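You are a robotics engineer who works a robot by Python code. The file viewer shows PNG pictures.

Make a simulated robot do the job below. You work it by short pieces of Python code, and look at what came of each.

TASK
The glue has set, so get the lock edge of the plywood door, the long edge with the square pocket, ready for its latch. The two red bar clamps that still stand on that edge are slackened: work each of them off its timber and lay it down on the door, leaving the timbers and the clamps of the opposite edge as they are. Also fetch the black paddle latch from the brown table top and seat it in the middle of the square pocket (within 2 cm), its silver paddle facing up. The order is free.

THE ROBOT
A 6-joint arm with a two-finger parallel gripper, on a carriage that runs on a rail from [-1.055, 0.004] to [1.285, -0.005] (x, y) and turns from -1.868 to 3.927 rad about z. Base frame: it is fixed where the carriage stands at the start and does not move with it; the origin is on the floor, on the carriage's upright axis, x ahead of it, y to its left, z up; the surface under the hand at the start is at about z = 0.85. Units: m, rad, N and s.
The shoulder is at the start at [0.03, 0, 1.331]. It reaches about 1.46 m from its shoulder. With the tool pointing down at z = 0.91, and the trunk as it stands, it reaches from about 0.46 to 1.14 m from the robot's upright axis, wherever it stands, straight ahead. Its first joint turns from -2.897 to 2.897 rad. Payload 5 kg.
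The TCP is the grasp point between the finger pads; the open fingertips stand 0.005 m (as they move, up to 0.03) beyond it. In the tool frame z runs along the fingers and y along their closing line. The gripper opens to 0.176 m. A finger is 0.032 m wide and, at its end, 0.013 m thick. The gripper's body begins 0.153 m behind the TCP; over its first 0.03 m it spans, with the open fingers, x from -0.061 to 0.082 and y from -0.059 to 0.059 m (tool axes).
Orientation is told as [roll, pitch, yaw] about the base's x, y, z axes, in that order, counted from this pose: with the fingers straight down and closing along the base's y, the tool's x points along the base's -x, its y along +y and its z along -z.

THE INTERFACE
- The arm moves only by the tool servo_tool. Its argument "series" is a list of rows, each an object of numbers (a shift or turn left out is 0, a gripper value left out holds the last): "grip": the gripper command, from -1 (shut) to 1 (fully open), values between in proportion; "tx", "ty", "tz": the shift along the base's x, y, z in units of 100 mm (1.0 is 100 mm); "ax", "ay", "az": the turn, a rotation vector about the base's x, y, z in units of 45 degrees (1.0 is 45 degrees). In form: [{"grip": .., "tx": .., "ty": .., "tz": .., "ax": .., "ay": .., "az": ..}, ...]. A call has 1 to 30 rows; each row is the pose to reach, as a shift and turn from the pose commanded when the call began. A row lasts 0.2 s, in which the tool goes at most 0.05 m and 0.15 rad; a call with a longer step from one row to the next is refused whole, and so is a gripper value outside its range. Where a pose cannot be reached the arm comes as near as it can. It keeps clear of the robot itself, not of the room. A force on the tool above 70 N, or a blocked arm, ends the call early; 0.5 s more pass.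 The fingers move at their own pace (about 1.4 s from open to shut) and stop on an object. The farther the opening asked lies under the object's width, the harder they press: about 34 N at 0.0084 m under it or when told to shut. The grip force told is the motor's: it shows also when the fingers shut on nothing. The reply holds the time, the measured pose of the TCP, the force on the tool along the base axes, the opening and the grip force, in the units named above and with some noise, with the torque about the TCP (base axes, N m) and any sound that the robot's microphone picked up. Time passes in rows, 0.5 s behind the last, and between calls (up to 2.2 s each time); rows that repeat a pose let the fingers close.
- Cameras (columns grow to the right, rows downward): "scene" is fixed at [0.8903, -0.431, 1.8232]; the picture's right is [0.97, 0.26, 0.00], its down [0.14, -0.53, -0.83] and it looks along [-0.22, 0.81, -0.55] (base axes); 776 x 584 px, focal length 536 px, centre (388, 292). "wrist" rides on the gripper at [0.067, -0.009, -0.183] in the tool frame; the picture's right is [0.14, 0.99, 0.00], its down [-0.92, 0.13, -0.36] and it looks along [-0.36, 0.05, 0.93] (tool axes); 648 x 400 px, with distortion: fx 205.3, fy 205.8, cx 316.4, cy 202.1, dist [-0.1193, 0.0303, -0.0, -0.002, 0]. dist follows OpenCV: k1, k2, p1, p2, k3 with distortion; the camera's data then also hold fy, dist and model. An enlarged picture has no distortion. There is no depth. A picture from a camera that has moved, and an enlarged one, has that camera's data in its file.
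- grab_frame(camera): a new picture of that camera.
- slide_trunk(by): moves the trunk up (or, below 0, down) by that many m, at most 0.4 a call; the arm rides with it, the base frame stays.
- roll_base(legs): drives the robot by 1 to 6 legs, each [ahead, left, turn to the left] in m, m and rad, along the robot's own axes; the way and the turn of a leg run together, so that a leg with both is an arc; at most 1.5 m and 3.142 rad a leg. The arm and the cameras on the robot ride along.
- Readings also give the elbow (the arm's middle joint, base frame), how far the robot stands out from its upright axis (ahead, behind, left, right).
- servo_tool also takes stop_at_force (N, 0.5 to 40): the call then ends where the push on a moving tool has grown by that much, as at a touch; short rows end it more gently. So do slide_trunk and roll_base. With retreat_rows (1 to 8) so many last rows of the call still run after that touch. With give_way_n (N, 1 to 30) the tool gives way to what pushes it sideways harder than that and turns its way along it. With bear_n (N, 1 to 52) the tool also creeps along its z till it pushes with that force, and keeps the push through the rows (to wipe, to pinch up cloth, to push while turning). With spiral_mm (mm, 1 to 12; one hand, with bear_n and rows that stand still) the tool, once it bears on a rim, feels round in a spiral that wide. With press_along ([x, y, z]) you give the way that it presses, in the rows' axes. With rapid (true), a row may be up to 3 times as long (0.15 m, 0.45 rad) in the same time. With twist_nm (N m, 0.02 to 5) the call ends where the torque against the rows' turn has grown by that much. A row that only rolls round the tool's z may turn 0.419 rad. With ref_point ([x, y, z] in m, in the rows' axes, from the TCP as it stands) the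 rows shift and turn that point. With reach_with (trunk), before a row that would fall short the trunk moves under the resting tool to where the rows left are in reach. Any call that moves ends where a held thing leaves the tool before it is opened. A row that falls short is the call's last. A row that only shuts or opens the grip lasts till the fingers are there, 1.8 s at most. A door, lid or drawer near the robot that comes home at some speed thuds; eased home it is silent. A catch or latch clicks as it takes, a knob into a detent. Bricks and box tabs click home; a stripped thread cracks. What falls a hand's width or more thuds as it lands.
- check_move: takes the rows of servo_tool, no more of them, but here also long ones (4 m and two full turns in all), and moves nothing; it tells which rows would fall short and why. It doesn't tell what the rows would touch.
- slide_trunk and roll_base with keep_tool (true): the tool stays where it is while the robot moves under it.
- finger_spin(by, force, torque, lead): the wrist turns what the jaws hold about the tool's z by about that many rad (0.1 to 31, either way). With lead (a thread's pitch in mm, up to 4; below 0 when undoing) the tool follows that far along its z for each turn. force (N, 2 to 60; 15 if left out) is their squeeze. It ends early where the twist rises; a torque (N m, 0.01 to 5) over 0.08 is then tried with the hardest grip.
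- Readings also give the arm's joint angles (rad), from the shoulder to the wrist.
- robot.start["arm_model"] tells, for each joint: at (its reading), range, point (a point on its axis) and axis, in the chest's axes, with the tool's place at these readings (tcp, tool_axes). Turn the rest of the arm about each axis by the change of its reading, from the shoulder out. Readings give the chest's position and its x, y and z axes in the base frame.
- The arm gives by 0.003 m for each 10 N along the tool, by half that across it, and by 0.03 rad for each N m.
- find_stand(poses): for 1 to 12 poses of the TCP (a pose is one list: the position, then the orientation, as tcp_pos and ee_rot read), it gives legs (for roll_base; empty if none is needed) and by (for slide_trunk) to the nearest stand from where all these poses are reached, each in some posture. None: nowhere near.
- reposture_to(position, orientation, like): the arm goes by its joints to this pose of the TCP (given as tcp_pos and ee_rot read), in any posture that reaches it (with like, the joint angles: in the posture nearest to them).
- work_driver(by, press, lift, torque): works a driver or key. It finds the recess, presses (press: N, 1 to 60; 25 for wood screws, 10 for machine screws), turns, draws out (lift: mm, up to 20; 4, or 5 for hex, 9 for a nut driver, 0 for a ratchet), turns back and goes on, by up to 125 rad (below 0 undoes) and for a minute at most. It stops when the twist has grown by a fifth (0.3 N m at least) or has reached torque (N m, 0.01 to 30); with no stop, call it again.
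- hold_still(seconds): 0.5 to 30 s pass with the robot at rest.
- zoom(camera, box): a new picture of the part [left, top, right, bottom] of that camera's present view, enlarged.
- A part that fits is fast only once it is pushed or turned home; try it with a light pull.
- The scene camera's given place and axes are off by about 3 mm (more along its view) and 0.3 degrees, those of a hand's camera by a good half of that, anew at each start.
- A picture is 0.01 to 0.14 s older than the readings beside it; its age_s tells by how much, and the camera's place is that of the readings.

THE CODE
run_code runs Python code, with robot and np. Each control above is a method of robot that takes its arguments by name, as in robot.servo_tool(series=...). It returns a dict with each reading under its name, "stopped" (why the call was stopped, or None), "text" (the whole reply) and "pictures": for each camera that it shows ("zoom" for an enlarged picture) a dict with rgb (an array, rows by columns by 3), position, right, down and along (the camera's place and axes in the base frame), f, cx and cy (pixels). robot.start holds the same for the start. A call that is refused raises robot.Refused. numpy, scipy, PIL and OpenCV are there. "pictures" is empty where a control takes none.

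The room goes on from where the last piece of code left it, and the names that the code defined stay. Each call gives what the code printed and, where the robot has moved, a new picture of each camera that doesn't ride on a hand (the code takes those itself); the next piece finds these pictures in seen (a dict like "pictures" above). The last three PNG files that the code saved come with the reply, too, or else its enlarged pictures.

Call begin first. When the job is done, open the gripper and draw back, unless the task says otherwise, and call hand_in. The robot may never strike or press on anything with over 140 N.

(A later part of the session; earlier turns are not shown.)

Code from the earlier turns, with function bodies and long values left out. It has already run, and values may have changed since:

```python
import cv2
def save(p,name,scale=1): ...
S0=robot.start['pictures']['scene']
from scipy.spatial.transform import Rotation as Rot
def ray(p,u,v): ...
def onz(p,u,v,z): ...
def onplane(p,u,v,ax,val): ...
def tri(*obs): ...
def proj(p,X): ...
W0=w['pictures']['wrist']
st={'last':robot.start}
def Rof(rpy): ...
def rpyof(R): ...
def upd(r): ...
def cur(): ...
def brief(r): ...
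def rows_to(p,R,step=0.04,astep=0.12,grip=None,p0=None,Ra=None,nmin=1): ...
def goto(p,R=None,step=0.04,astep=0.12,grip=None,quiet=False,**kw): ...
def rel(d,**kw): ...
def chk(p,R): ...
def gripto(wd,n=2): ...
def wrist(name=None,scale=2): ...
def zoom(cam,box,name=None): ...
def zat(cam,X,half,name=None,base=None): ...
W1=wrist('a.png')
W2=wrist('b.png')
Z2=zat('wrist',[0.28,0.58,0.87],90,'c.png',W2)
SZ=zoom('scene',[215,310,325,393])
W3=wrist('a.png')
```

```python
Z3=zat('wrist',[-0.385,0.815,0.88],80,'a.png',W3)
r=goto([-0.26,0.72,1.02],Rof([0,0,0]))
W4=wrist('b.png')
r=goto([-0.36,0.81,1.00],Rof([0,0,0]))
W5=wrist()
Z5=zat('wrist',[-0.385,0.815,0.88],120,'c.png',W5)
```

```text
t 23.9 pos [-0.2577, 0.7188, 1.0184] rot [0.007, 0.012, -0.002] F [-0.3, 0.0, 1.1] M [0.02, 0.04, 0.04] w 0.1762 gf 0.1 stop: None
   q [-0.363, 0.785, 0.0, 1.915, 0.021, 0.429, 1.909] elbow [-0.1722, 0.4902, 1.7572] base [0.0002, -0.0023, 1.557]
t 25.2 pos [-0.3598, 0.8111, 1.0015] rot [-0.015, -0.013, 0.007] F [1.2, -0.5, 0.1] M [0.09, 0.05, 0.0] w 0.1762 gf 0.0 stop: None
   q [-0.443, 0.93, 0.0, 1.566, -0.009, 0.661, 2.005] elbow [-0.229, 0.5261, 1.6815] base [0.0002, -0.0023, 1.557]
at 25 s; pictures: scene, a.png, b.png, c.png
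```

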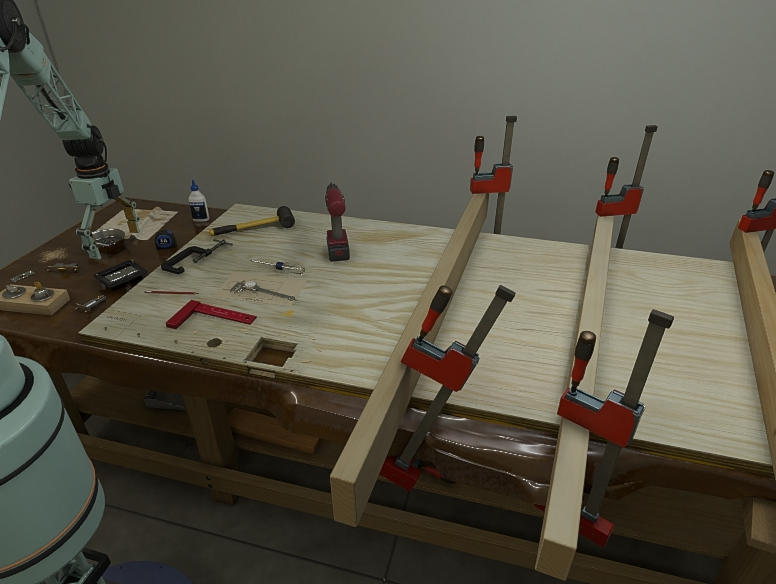

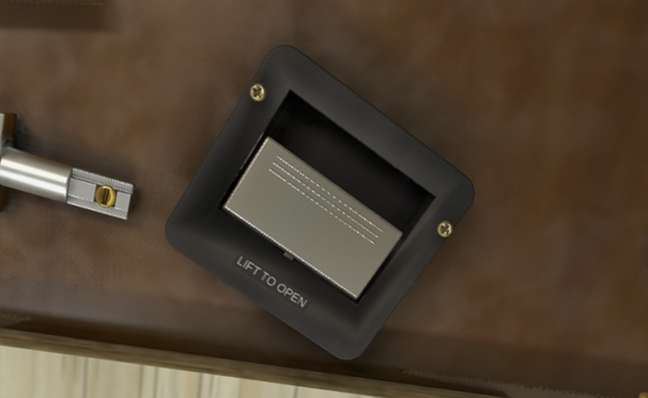

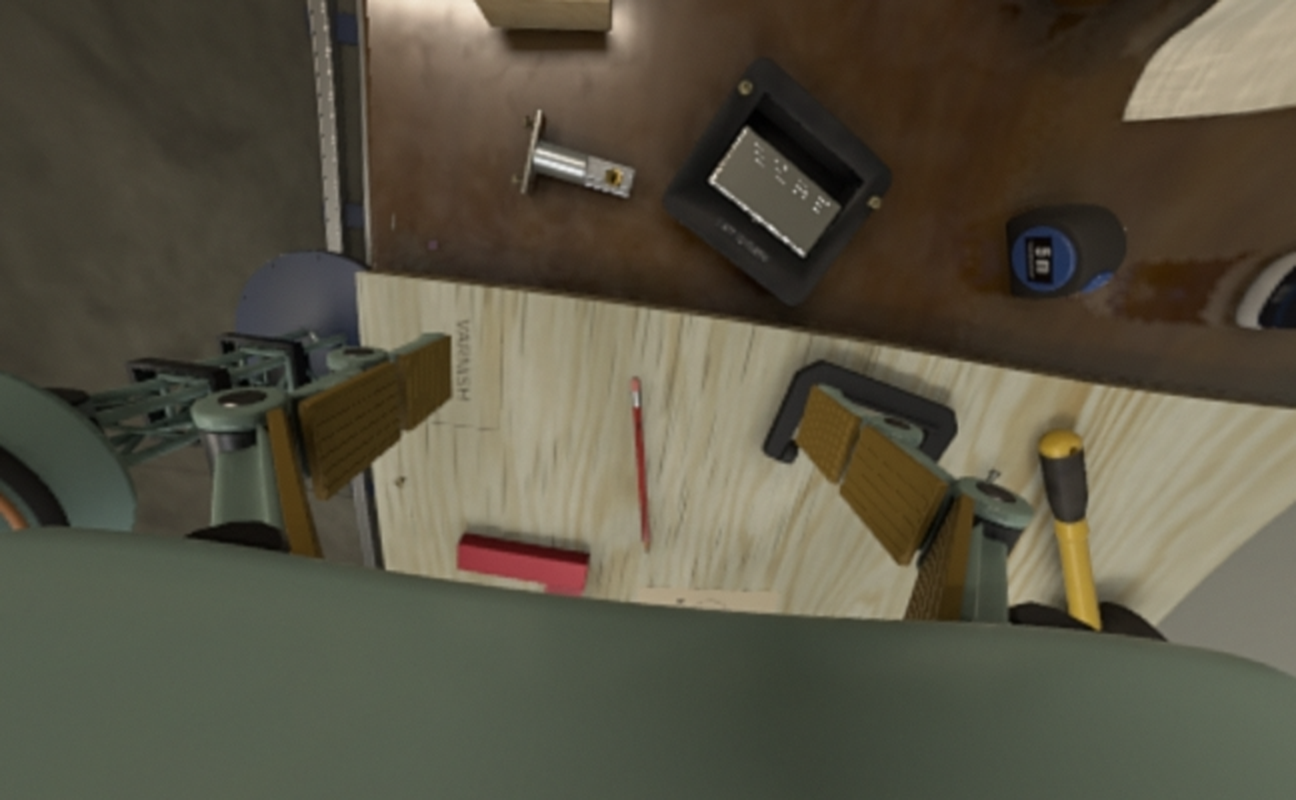

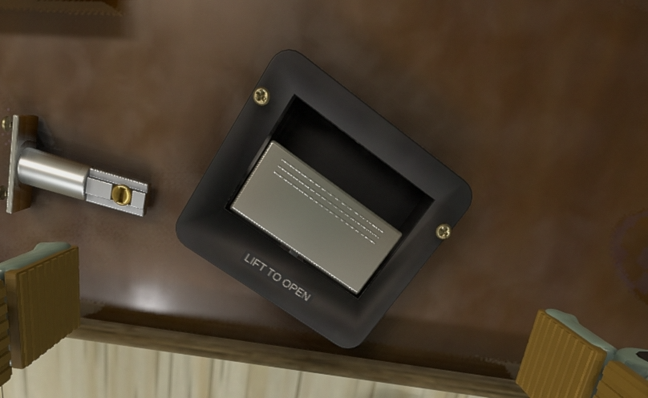

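```python
SL=zoom('scene',[70,235,180,318])
print('screw1',tri((Z3,257.5,92),(Z5,261,96),(W4,745/2,88/2)))
print('screw2',tri((Z3,445,229),(Z5,443.5,232),(W4,874.5/2,202.5/2)))
print('recess c1',tri((Z3,290,90),(Z5,294,95),(W4,765/2,93/2)),tri((Z5,294,95),(SL,205,277)))
print('recess c2',tri((Z3,435,196),(Z5,436,199),(W4,862/2,179/2)),tri((Z5,436,199),(SL,414,199)))
print('paddle c',tri((Z3,223,207),(Z5,230,208),(W4,709/2,181/2)),tri((Z5,230,208),(SL,289,327)))
def ortho(p,z,xr,yr,res=0.0004,grid=0.02,name=None):
    xs=np.arange(xr[0],xr[1],res); ys=np.arange(yr[1],yr[0],-res)
    X,Y=np.meshgrid(xs,ys); P=np.stack([X,Y,np.full_like(X,z)],-1)
    img=sample(p,P)
    if grid:
        for g in np.arange(np.ceil(xr[0]/grid)*grid,xr[1],grid):
            u=int(round((g-xr[0])/res)); cv2.line(img,(u,0),(u,12),(0,255,255),1); cv2.putText(img,'%.2f'%g,(u-18,24),0,0.35,(0,255,255),1)
        for g in np.arange(np.ceil(yr[0]/grid)*grid,yr[1],grid):
            v=int(round((yr[1]-g)/res)); cv2.line(img,(0,v),(12,v),(0,255,255),1); cv2.putText(img,'%.2f'%g,(14,v+4),0,0.35,(0,255,255),1)
    if name: save(img,name)
    return img
def sample(p,P):
    X=P-p['position']; cz=X@p['along']; x=(X@p['right'])/cz; y=(X@p['down'])/cz
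    if p.get('dist') is not None:
        k1,k2,p1,p2,k3=p['dist'];r2=x*x+y*y;g=1+k1*r2+k2*r2*r2+k3*r2**3
        x,y=x*g+2*p1*x*y+p2*(r2+2*x*x),y*g+p1*(r2+2*y*y)+2*p2*x*y
    return cv2.remap(np.ascontiguousarray(p['rgb']),(p['cx']+p['f']*x).astype(np.float32),(p['cy']+p.get('fy',p['f'])*y).astype(np.float32),cv2.INTER_CUBIC)
def gam(img,g=0.55): return (255*(img/255.)**g).astype(np.uint8)
save(gam(SL['rgb']),'a.png')
save(gam(ortho(Z5,0.885,(-0.51,-0.27),(0.70,0.94),0.0003)),'b.png')
save(gam(ortho(Z3,0.885,(-0.51,-0.27),(0.70,0.94),0.0003)),'c.png')
```

```text
screw1 (array([-0.4405,  0.773 ,  0.8893]), [0.0005, 0.0011, 0.0007])
screw2 (array([-0.3856,  0.8837,  0.89  ]), [0.0002, 0.0012, 0.0011])
recess c1 (array([-0.4439,  0.7896,  0.879 ]), [0.0006, 0.001, 0.0005]) (array([-0.4421,  0.7918,  0.8865]), [0.0013, 0.0013])
recess c2 (array([-0.4018,  0.8772,  0.8769]), [0.0007, 0.0023, 0.0022]) (array([-0.3988,  0.8816,  0.883 ]), [0.0044, 0.0044])
paddle c (array([-0.3795,  0.7606,  0.8804]), [0.0005, 0.0012, 0.0009]) (array([-0.3772,  0.7648,  0.8846]), [0.0035, 0.0035])
at 25 s; pictures: a.png, b.png, c.png
```

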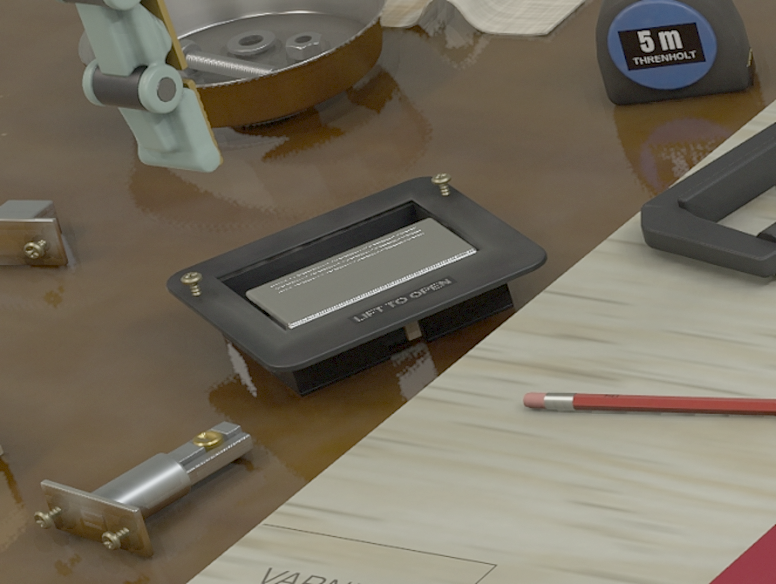

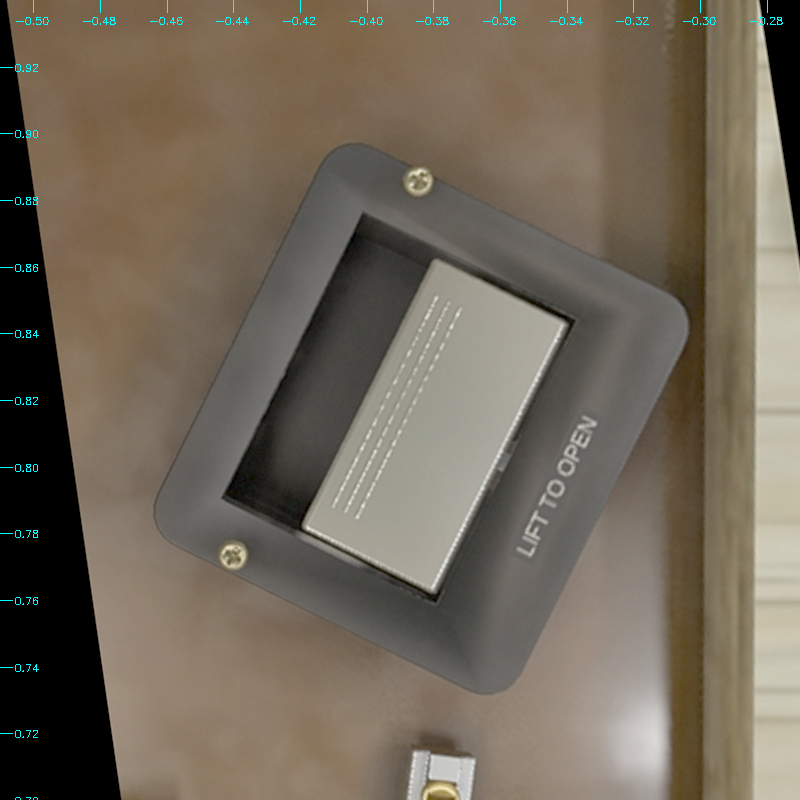

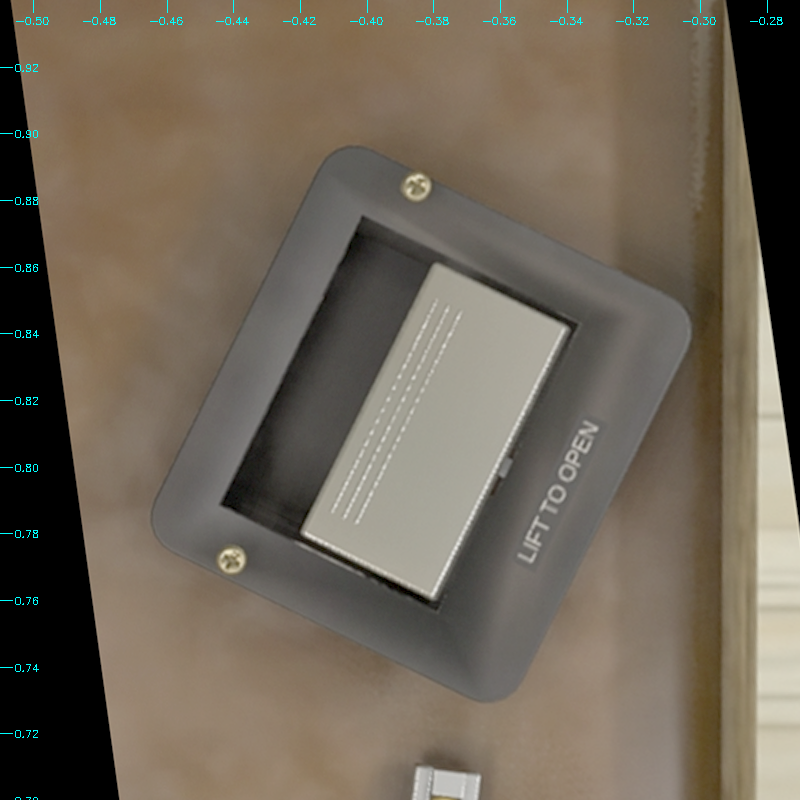

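```python
LC=np.array([-0.3835,0.8145,0.87])
def lookpose(campos,target,upish):
    # tool pose so that the wrist camera is at campos and looks at target; upish: world dir of picture's up
    Rc=np.array([[0.14,0.99,0.0],[-0.92,0.13,-0.36],[-0.36,0.05,0.93]]).T
    U,_,Vt=np.linalg.svd(Rc); Rc=U@Vt
    a=np.array(target,float)-campos; a/=np.linalg.norm(a)
    d=-np.array(upish,float); d-=a*(d@a); d/=np.linalg.norm(d); rr=np.cross(d,a)
    R=np.stack([rr,d,a],1)@Rc.T
    return np.array(campos)-R@np.array([0.067,-0.009,-0.183]),R
# left side (normal at -116 deg): tool at yaw -26, tilted about the latch's short axis
def Rz(a): return Rot.from_euler('z',a).as_matrix()
def Rax(ax,a): return Rot.from_rotvec(np.array(ax,float)/np.linalg.norm(ax)*a).as_matrix()
yaw=np.radians(-26)
ex=Rz(yaw)@np.array([1.,0,0]); ey=Rz(yaw)@np.array([0,1.,0])
R=Rax(ex,np.radians(25))@Rof([0,0,yaw])
p=LC-ey*0.20+ex*0.07; p[2]=1.02
print(p,R[:,2]); chk(p,R)
R2=Rax(ex,np.radians(-20))@Rof([0,0,yaw]); p2=LC+ey*0.20+ex*0.07; p2[2]=1.02
chk(p2,R2)
r=goto(p,R)
W6=wrist(); Z6=zat('wrist',LC,65,None,W6); save(gam(Z6['rgb']),'a.png',1.6)
r=goto(p2,R2)
W7=wrist(); Z7=zat('wrist',LC,65,None,W7); save(gam(Z7['rgb']),'b.png',1.6)
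```

```text
[-0.40825865  0.60405521  1.02      ] [ 0.18526365  0.37984678 -0.90630779]
would fall short: row 2, 3 (row 2: joint 6 at its end (1 is at the shoulder); short by 0.025 m and 0.087 rad; another posture of the arm reaches the last pose; with reach_with the robot looks for a place from which the rows are in reach)
every row is in reach
t 26.6 pos [-0.386, 0.6981, 1.013] rot [0.234, -0.024, -0.249] F [0.1, -0.2, 0.6] M [-0.02, 0.03, 0.01] w 0.1762 gf 0.1 stop: None
   q [-0.618, 0.799, 0.0, 1.936, -0.635, 0.328, 3.018] elbow [-0.2863, 0.4369, 1.7533] base [0.0002, -0.0023, 1.557]
   !! out of reach, approached as far as the arm can: row 4 (row 4: joint 6 at its end (1 is at the shoulder); short by 0.025 m and 0.087 rad)
t 28.6 pos [-0.234, 0.9636, 1.0192] rot [-0.359, 0.005, -0.453] F [0.7, -0.1, -0.6] M [0.07, -0.04, -0.01] w 0.1762 gf 0.1 stop: None
   q [-0.183, 1.204, 0.0, 0.878, 0.215, 1.36, 2.119] elbow [-0.1039, 0.643, 1.5199] base [0.0002, -0.0023, 1.557]
at 29 s; pictures: scene, a.png, b.png
```

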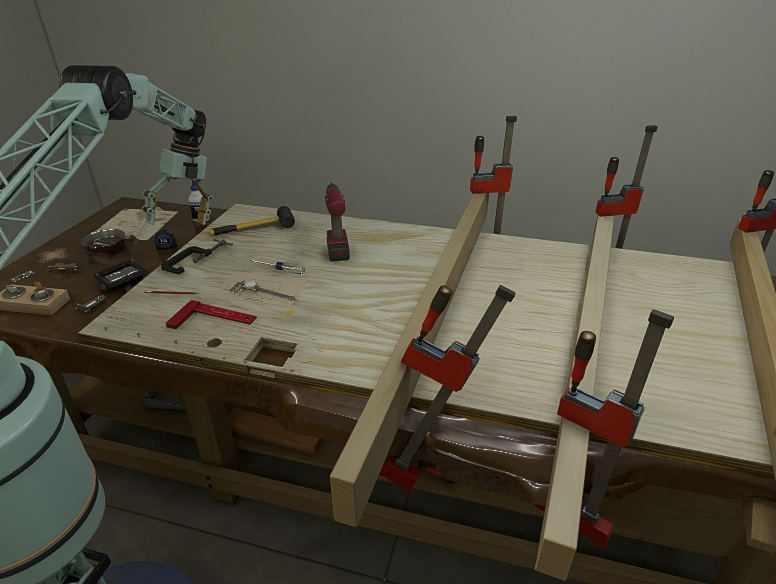

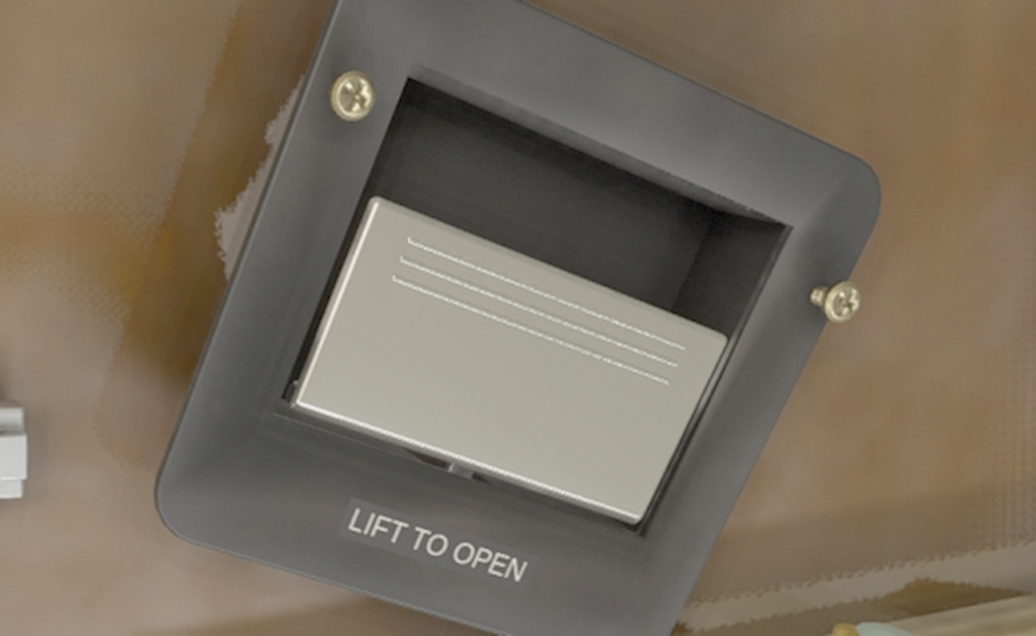

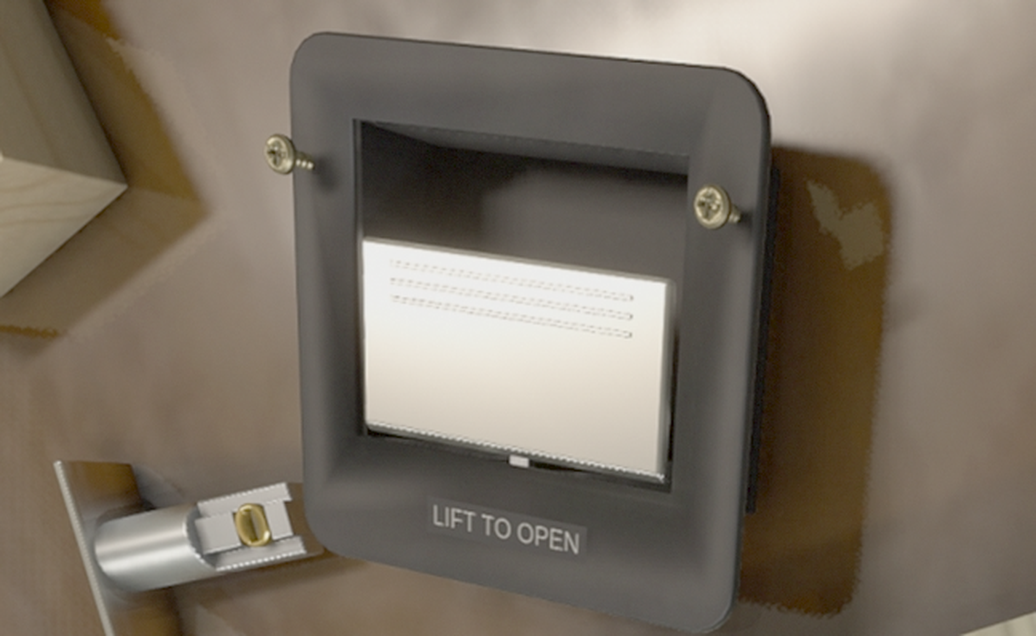

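```python
s=1.6
print('screw1',tri((Z3,257.5,92),(Z5,261,96),(Z6,352/s,95/s),(Z7,279/s,153/s)))
print('screw2',tri((Z3,445,229),(Z5,443.5,232),(Z6,843/s,301/s),(Z7,711/s,206/s)))
print('rc1',tri((Z3,290,90),(Z5,294,95),(Z6,409/s,76/s),(Z7,353/s,119/s)))
print('rc2',tri((Z3,435,196),(Z5,436,199),(Z6,793/s,226/s),(Z7,690/s,156/s)))
ZF=0.879
def loc(X): return np.array([(X-LC)@ex,(X-LC)@ey,X[2]]).round(4)
for z in (0.848,0.852): print('body bottom',loc(onz(Z7,779/s,170/s,z)),loc(onz(Z7,754/s,514/s,z)))
print('flange right edge',loc(onz(Z7,769/s,140/s,ZF)),loc(onz(Z7,738/s,590/s,ZF)))
print('flange left edge',loc(onz(Z7,290/s,80/s,ZF)),loc(onz(Z7,303/s,510/s,ZF)))
print('flange back edge',loc(onz(Z7,330/s,32/s,ZF)),loc(onz(Z7,720/s,67/s,ZF)))
print('flange front edge',loc(onz(Z7,350/s,560/s,ZF)),loc(onz(Z7,680/s,631/s,ZF)))
print('scene body',loc(onz(SL,299,394,0.853)),loc(onz(SL,513,307,0.853)))
print('scene recess',loc(onz(SL,205,277,0.882)),loc(onz(SL,414,199,0.882)))
def ortho2(p,c,e1,e2,half=0.09,res=0.00025):
    a=np.arange(-half,half,res); A,B=np.meshgrid(a,-a)
    img=gam(sample(p,np.array(c)+A[...,None]*e1+B[...,None]*e2)).copy()
    n=len(a)
    for g in np.arange(-0.08,0.081,0.01):
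        u=int(round((g+half)/res)); 
        cv2.line(img,(u,n//2-5),(u,n//2+5),(0,255,255),1); cv2.line(img,(n//2-5,u),(n//2+5,u),(0,255,255),1)
    cv2.line(img,(0,n//2),(n,n//2),(0,255,255),1); cv2.line(img,(n//2,0),(n//2,n),(0,255,255),1)
    return img
save(ortho2(Z5,[LC[0],LC[1],ZF],ex,ey),'a.png'); save(ortho2(Z3,[LC[0],LC[1],ZF],ex,ey),'b.png'); save(ortho2(Z2,[0.287,0.565,0.884],np.array([1.,0,0]),np.array([0,1.,0])),'c.png')
```

```text
screw1 (array([-0.4401,  0.7735,  0.8934]), [0.0009, 0.001, 0.0005, 0.0006])
screw2 (array([-0.3858,  0.8832,  0.8941]), [0.0005, 0.0006, 0.0003, 0.0005])
rc1 (array([-0.4431,  0.7897,  0.8834]), [0.0011, 0.001, 0.0023, 0.0013])
rc2 (array([-0.4014,  0.8766,  0.8839]), [0.001, 0.0012, 0.0006, 0.0001])
body bottom [-0.0477  0.0498  0.848 ] [0.0342 0.0496 0.848 ]
body bottom [-0.0471  0.0522  0.852 ] [0.0338 0.0519 0.852 ]
flange right edge [-0.049  0.065  0.879] [0.0501 0.0648 0.879 ]
flange left edge [-0.0518 -0.0725  0.879 ] [ 0.0521 -0.0738  0.879 ]
flange back edge [-0.0629 -0.0593  0.879 ] [-0.0623  0.0513  0.879 ]
flange front edge [ 0.0629 -0.0577  0.879 ] [0.0631 0.0488 0.879 ]
scene body [ 0.0338 -0.0455  0.853 ] [0.0366 0.0592 0.853 ]
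scene recess [-0.0504 -0.0424  0.882 ] [-0.0461  0.0592  0.882 ]
at 29 s; pictures: a.png, b.png, c.png
```

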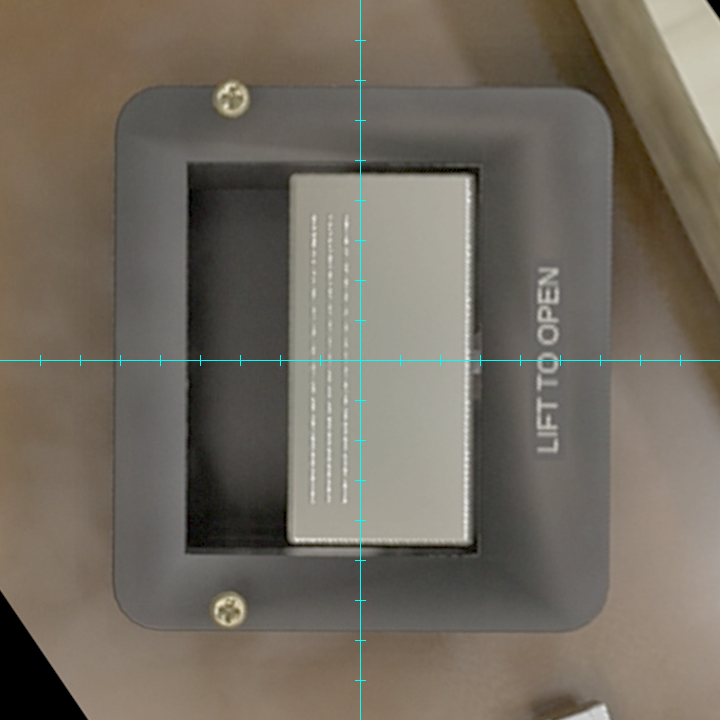

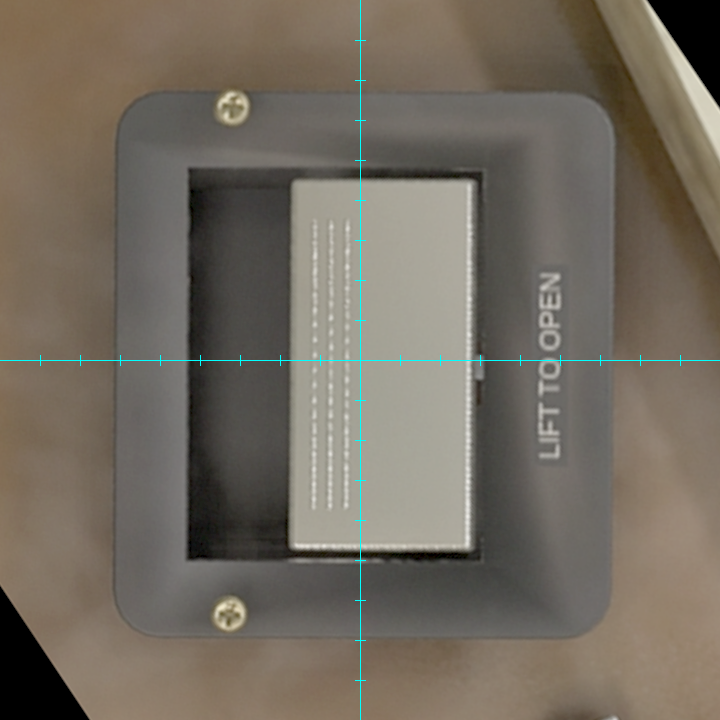

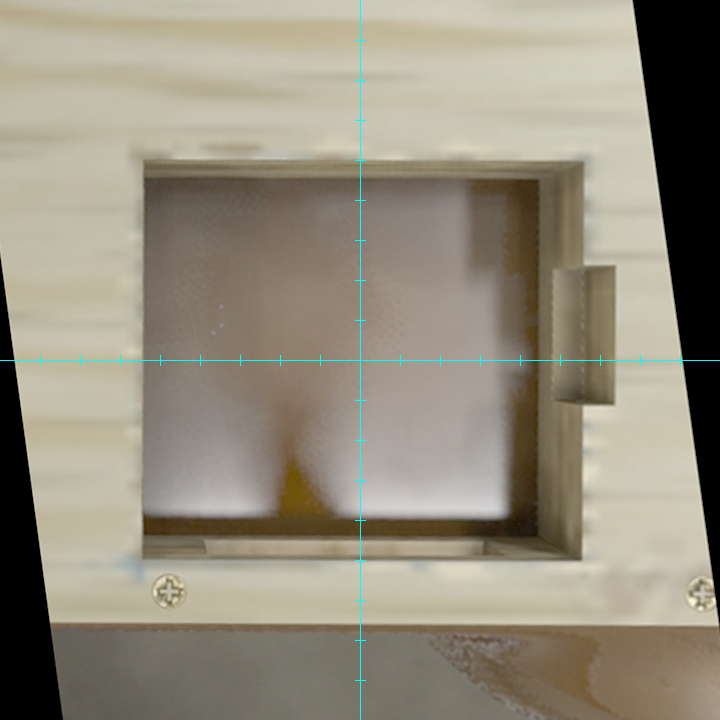

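```python
def safe(p,R,**kw):
    rows=rows_to(p,R,0.08,0.25)
    c=robot.check_move(series=rows)
    if 'every row is in reach' not in c['text']:
        print('NOT RUN:',c['text']); raise RuntimeError('unreachable')
    return goto(p,R,**kw)
def settle(p,R,n=2):
    for i in range(n):
        p0,Ra=cur()
        if np.linalg.norm(p0-p)<0.0007 and np.linalg.norm(Rot.from_matrix(R@Ra.T).as_rotvec())<0.003: break
        rows=rows_to(p,R); r=upd(robot.servo_tool(series=rows+rows[-1:]))
    brief(st['last']); return st['last']
RP=Rof([0,0,-np.pi/2])
safe([-0.2,0.85,1.10],Rof([0,0,yaw]),quiet=True)
safe([0.2875,0.562,1.05],RP,quiet=True)
gripto(0.134,3)
safe([0.2875,0.562,0.95],RP,step=0.02)
settle(np.array([0.2875,0.562,0.95]),RP)
W8=wrist('a.png'); Z8=zat('wrist',[0.287,0.565,0.884],110,None,W8)
save(ortho2(Z8,[0.287,0.565,0.884],np.array([1.,0,0]),np.array([0,1.,0])),'b.png')
```

```text
t 36.0 pos [0.2875, 0.5609, 1.0519] rot [-0.002, 0.0, -1.569] F [0.8, 0.3, -0.2] M [-0.02, 0.02, -0.01] w 0.1339 gf 0.0 stop: None
   q [0.487, 0.644, 0.0, 2.208, 0.003, 0.29, 2.641] elbow [0.2051, 0.4027, 1.823] base [0.0002, -0.0023, 1.557]
t 37.7 pos [0.2869, 0.5622, 0.9489] rot [-0.002, -0.002, -1.569] F [-0.3, -0.3, 0.2] M [0.0, -0.03, -0.01] w 0.1339 gf 0.0 stop: None
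   q [0.487, 0.815, 0.0, 2.204, 0.009, 0.126, 2.635] elbow [0.2404, 0.4723, 1.742] base [0.0002, -0.0023, 1.557]
t 38.8 pos [0.2862, 0.5636, 0.9475] rot [0.0, 0.0, -1.575] F [0.3, -0.4, 0.1] M [-0.03, -0.01, 0.0] w 0.1337 gf 0.0 stop: None
   q [0.483, 0.815, 0.0, 2.206, -0.017, 0.119, 2.672] elbow [0.2389, 0.4756, 1.7434] base [0.0002, -0.0023, 1.557]
at 39 s; pictures: scene, a.png, b.png
```

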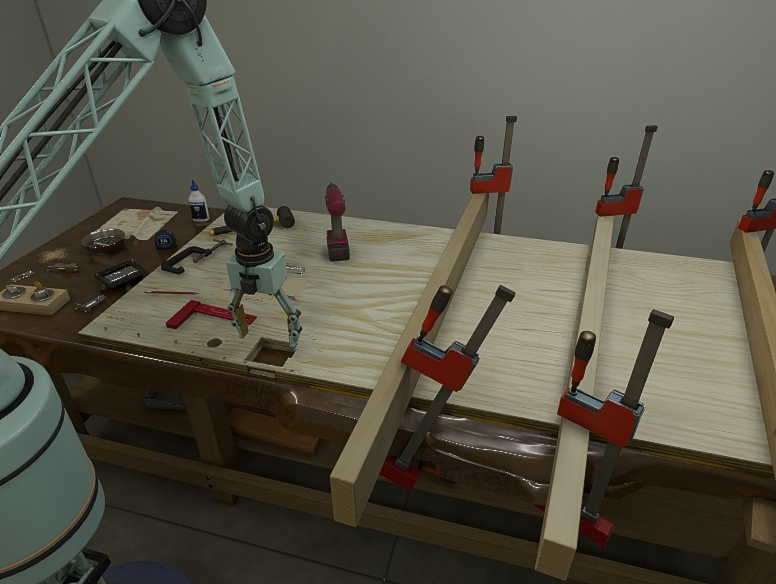

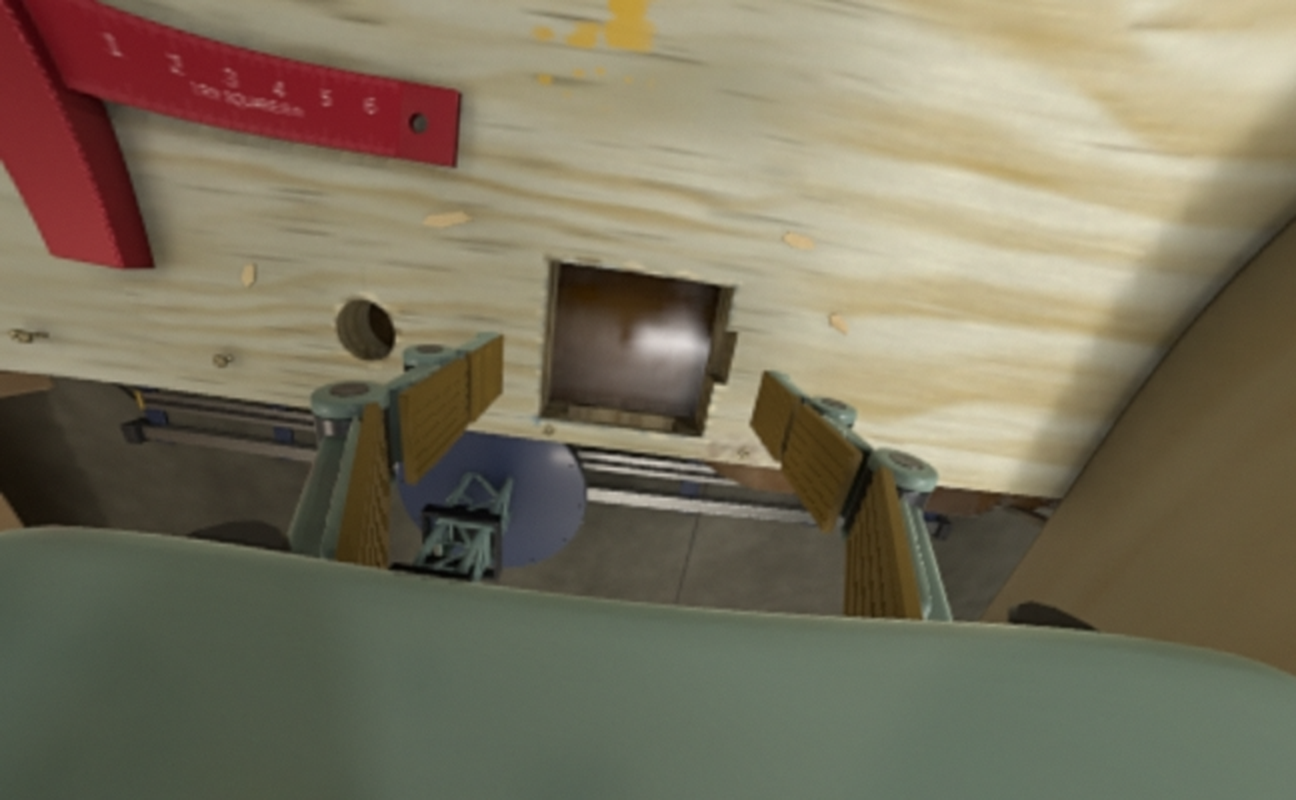

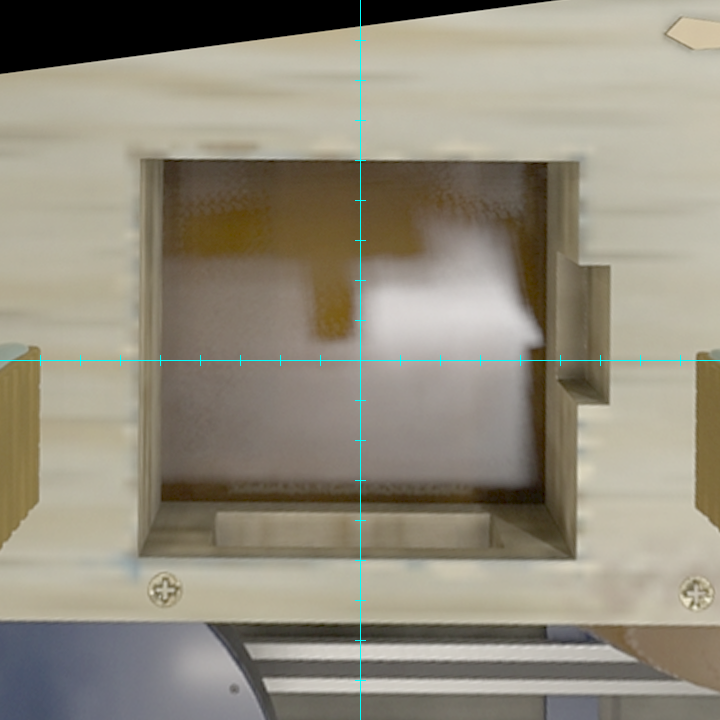

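```python
r=rel([0,0,-0.025],step=0.02)
r=rel([0,0,-0.04],step=0.003,stop_at_force=4)
print(r['text'])
h=upd(robot.hold_still(seconds=0.6)); brief(h)
zoom('scene',[215,300,325,383],'a.png')
```

```text
t 39.7 pos [0.2869, 0.5623, 0.9257] rot [0.0, 0.0, -1.573] F [0.5, -0.2, 0.7] M [0.05, -0.03, -0.02] w 0.134 gf 0.1 stop: None
   q [0.483, 0.857, 0.0, 2.201, -0.024, 0.084, 2.677] elbow [0.246, 0.4898, 1.7242] base [0.0002, -0.0023, 1.557]
t 41.9 pos [0.2883, 0.5624, 0.9056] rot [0.0, 0.0, -1.573] F [0.5, 0.3, 1.6] M [0.02, 0.1, 0.01] w 0.134 gf 0.4 stop: stopped in row 9: the force on the tool changed by as much as was asked; the commanded pose now lies on the row's line, as far along as the tool got
   q [0.485, 0.89, 0.0, 2.194, -0.017, 0.058, 2.669] elbow [0.2514, 0.5001, 1.7046] base [0.0002, -0.0023, 1.557]
time: 41.9
tcp_pos: [0.2883, 0.5624, 0.9056]
ee_rot: [0.0, 0.0, -1.573]
contact_force: [0.5, 0.3, 1.6]
moment: [0.02, 0.1, 0.01]
width: 0.134
gripper_force: 0.4
joint angles: [0.485, 0.89, 0.0, 2.194, -0.017, 0.058, 2.669]
elbow: [0.2514, 0.5001, 1.7046]
joints allow a turn about the tool's z of: [0.524, -5.76]
trunk travel left (down, up): [-0.298, 0.052]
robot x, y, heading: [0.0002, -0.0023, 1.557]
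stands out: [0.655, 0.247, 1.286, 1.516]
chest position: [-0.0003, -0.0008, 1.3306]
chest axes: [[0.0091, 1.0, 0.0], [-1.0, 0.0091, 0.0], [0.0, 0.0, 1.0]]
stopped in row 9: the force on the tool changed by as much as was asked; the commanded pose now lies on the row's line, as far along as the tool got
t 42.5 pos [0.2882, 0.5624, 0.9056] rot [0.0, 0.0, -1.573] F [1.0, -0.4, 0.6] M [0.0, 0.09, 0.0] w 0.134 gf 0.0 stop: None
   q [0.485, 0.89, 0.0, 2.194, -0.017, 0.058, 2.67] elbow [0.2514, 0.5001, 1.7046] base [0.0002, -0.0023, 1.557]
at 43 s; pictures: scene, a.png
```

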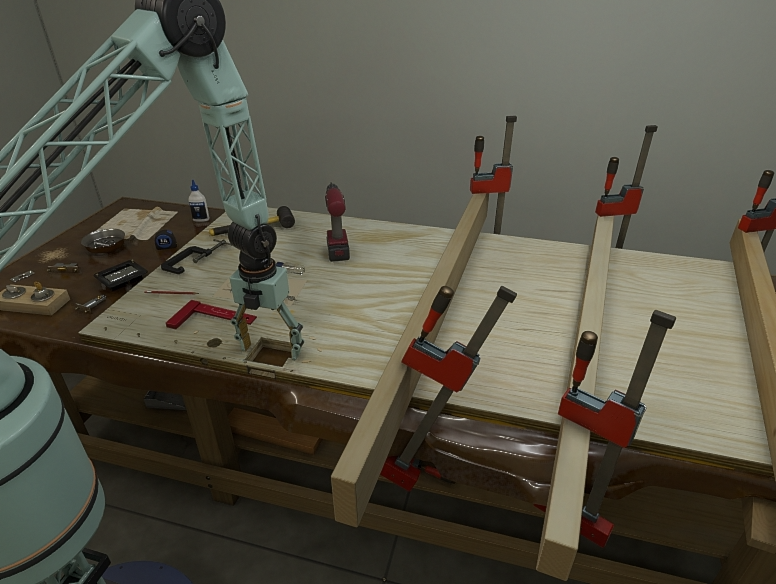

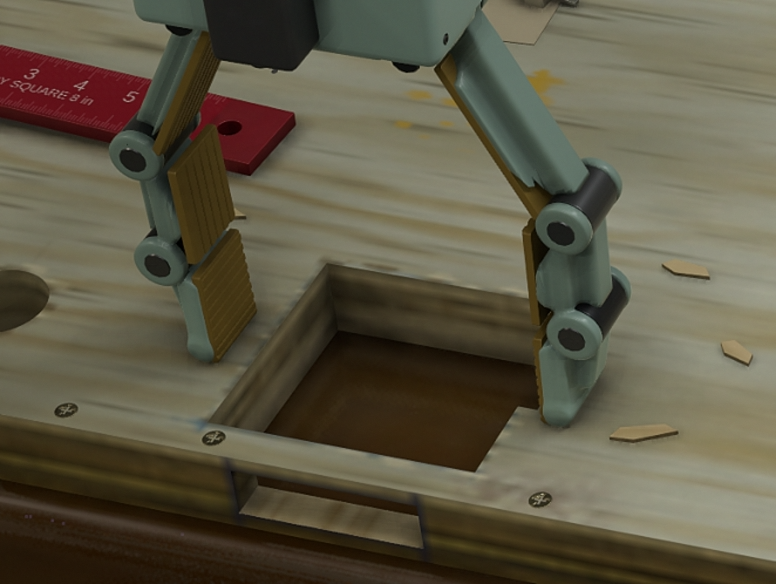

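```python
rel([0,0,0.04],step=0.02)
safe([0.2875,0.562,1.05],RP,quiet=True,grip=2*0.162/0.176-1)
yawL=np.radians(-26.3)
RL=Rof([0,0,yawL])
LG=np.array([-0.3835,0.8145,0])+ex*(-0.001)
safe([-0.1,0.75,1.08],Rof([0,0,-0.9]),quiet=True)
safe([LG[0],LG[1],1.03],RL,quiet=True)
safe([LG[0],LG[1],0.94],RL,step=0.02)
W9=wrist('a.png'); Z9=zat('wrist',[LC[0],LC[1],0.883],130,None,W9)
save(ortho2(Z9,[LC[0],LC[1],0.883],ex,ey),'b.png')
```

```text
t 43.4 pos [0.2881, 0.5624, 0.9461] rot [0.002, 0.002, -1.573] F [0.0, 0.0, 0.2] M [-0.06, 0.05, -0.01] w 0.1333 gf 0.0 stop: None
   q [0.485, 0.82, 0.0, 2.21, -0.019, 0.108, 2.67] elbow [0.2418, 0.4751, 1.7398] base [0.0002, -0.0023, 1.557]
t 50.8 pos [-0.3836, 0.814, 0.9398] rot [0.0, 0.007, -0.458] F [-0.4, -0.5, 1.1] M [0.06, -0.01, -0.03] w 0.162 gf 0.0 stop: None
   q [-0.463, 1.009, 0.0, 1.543, 0.009, 0.585, 2.477] elbow [-0.2511, 0.5449, 1.6389] base [0.0002, -0.0023, 1.557]
at 51 s; pictures: scene, a.png, b.png
```

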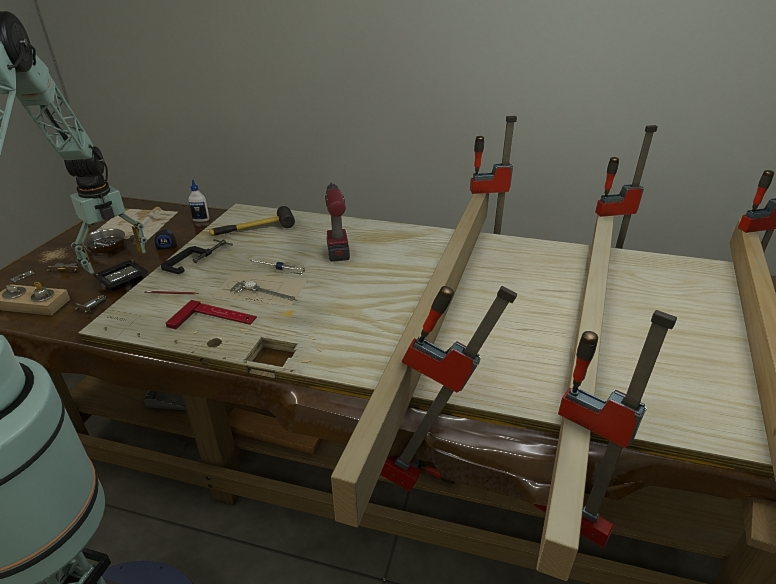

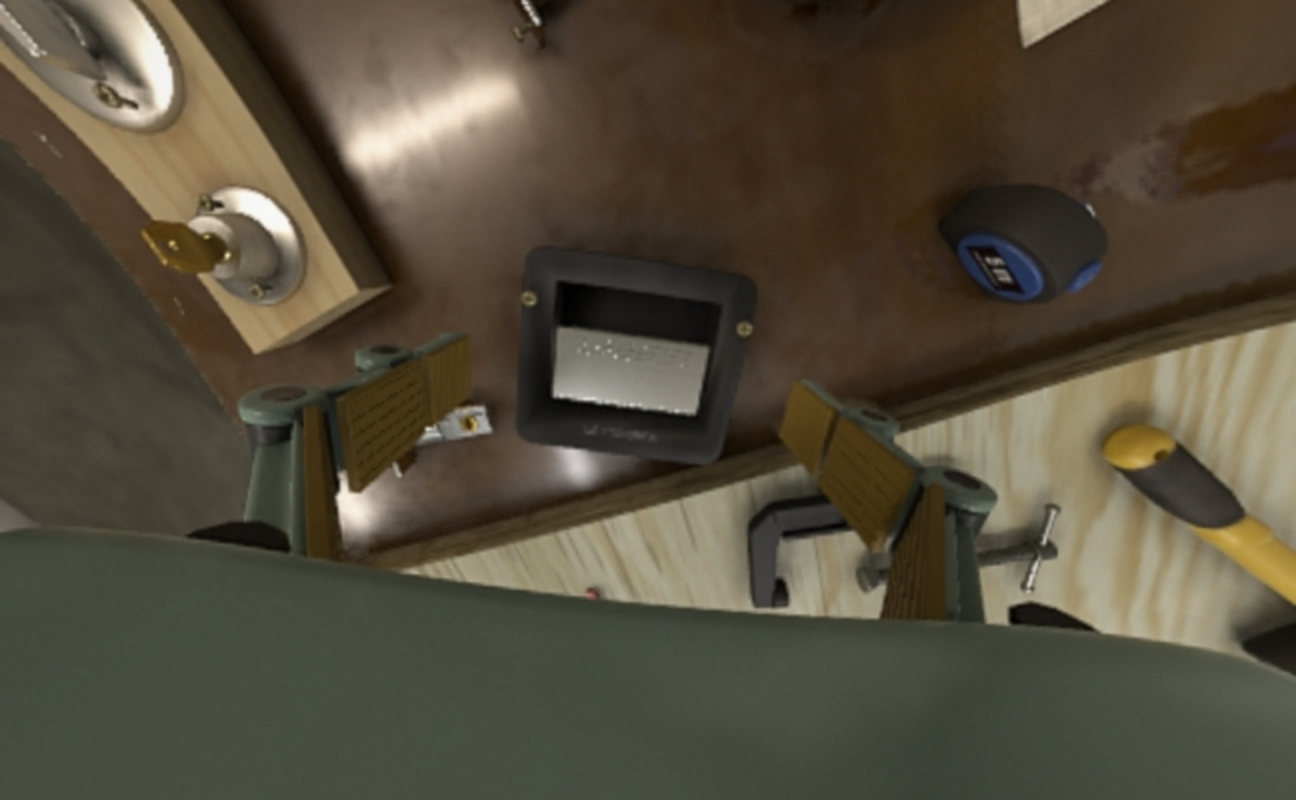

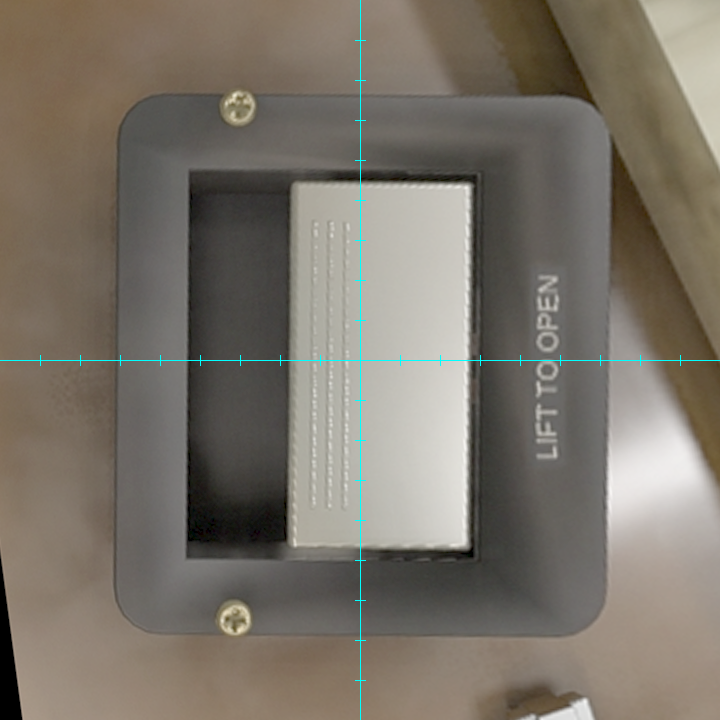

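```python
tg=np.array([LC[0],LC[1],0.8955])+ex*(-0.001)+ey*(-0.0012)
r=goto(tg,RL,step=0.006,stop_at_force=5)
r=gripto(0.145,2)
zoom('scene',[70,225,180,308],'a.png')
wrist('b.png')
```

```text
t 53.0 pos [-0.3855, 0.8128, 0.8945] rot [0.006, 0.0, -0.458] F [1.0, -0.2, -0.1] M [0.04, 0.0, 0.01] w 0.1616 gf 0.1 stop: None
   q [-0.468, 1.065, 0.0, 1.532, -0.009, 0.543, 2.496] elbow [-0.2615, 0.5576, 1.6061] base [0.0002, -0.0023, 1.557]
t 53.8 pos [-0.3856, 0.8143, 0.8947] rot [0.006, 0.0, -0.458] F [0.0, -0.5, 0.1] M [-0.02, 0.01, -0.01] w 0.1447 gf 0.0 stop: None
   q [-0.468, 1.065, 0.0, 1.531, -0.007, 0.545, 2.496] elbow [-0.2615, 0.5576, 1.6061] base [0.0002, -0.0023, 1.557]
at 54 s; pictures: scene, a.png, b.png
```

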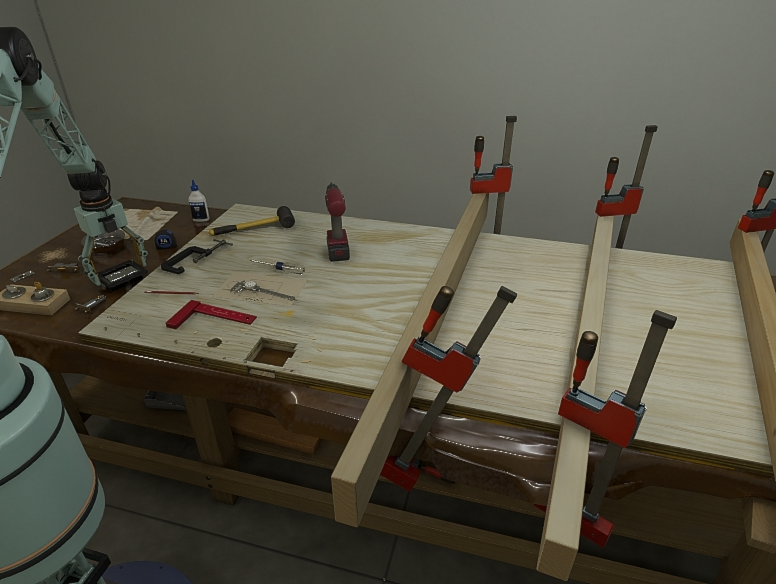

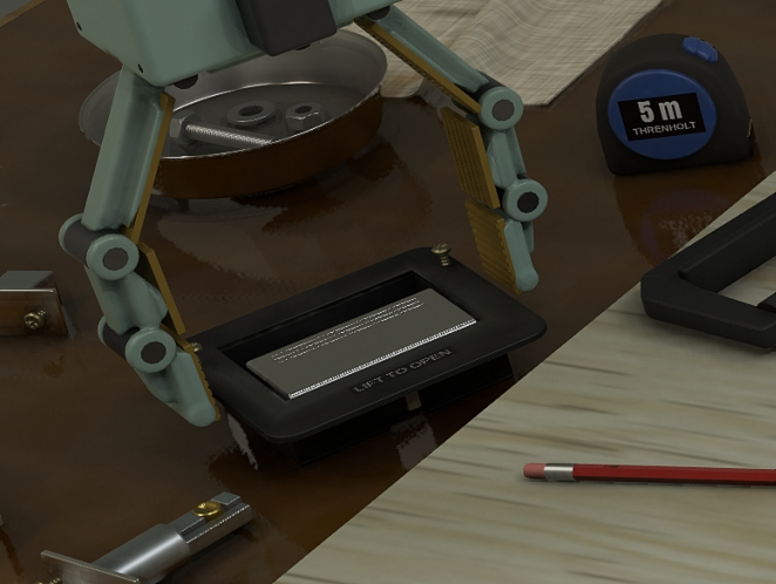

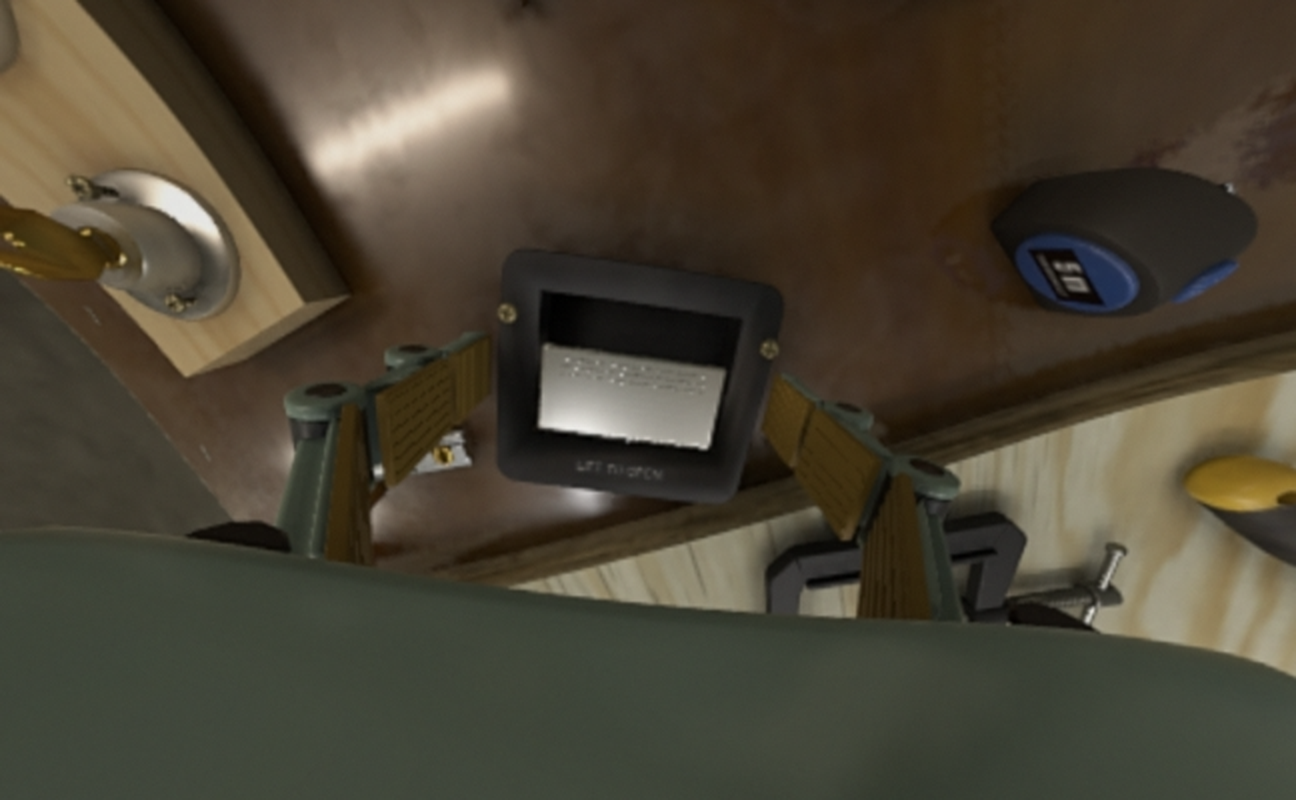

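```python
r=gripto(0.124,4)
r=rel([0,0,0.02],step=0.005)
h=upd(robot.hold_still(seconds=0.6)); brief(h)
zoom('scene',[70,225,180,308],'a.png')
WA=wrist('b.png')
```

```text
t 55.4 pos [-0.3856, 0.8142, 0.8948] rot [0.006, 0.002, -0.458] F [-1.5, -0.3, 0.4] M [0.04, -0.26, -0.04] w 0.1356 gf 33.7 stop: None
   q [-0.468, 1.065, 0.0, 1.532, -0.007, 0.541, 2.494] elbow [-0.2614, 0.5579, 1.6062] base [0.0002, -0.0023, 1.557]
t 56.6 pos [-0.3849, 0.814, 0.9138] rot [0.006, 0.0, -0.458] F [-0.1, 0.3, -2.5] M [-0.01, 0.01, 0.01] w 0.1356 gf 33.1 stop: None
   q [-0.468, 1.038, 0.0, 1.539, -0.007, 0.559, 2.496] elbow [-0.2599, 0.551, 1.62] base [0.0002, -0.0023, 1.557]
t 57.2 pos [-0.3849, 0.8142, 0.9142] rot [0.006, 0.0, -0.458] F [-0.2, 0.1, -4.1] M [-0.02, 0.03, 0.01] w 0.1356 gf 34.1 stop: None
   q [-0.468, 1.038, 0.0, 1.539, -0.007, 0.56, 2.494] elbow [-0.2599, 0.551, 1.62] base [0.0002, -0.0023, 1.557]
at 57 s; pictures: scene, a.png, b.png
```

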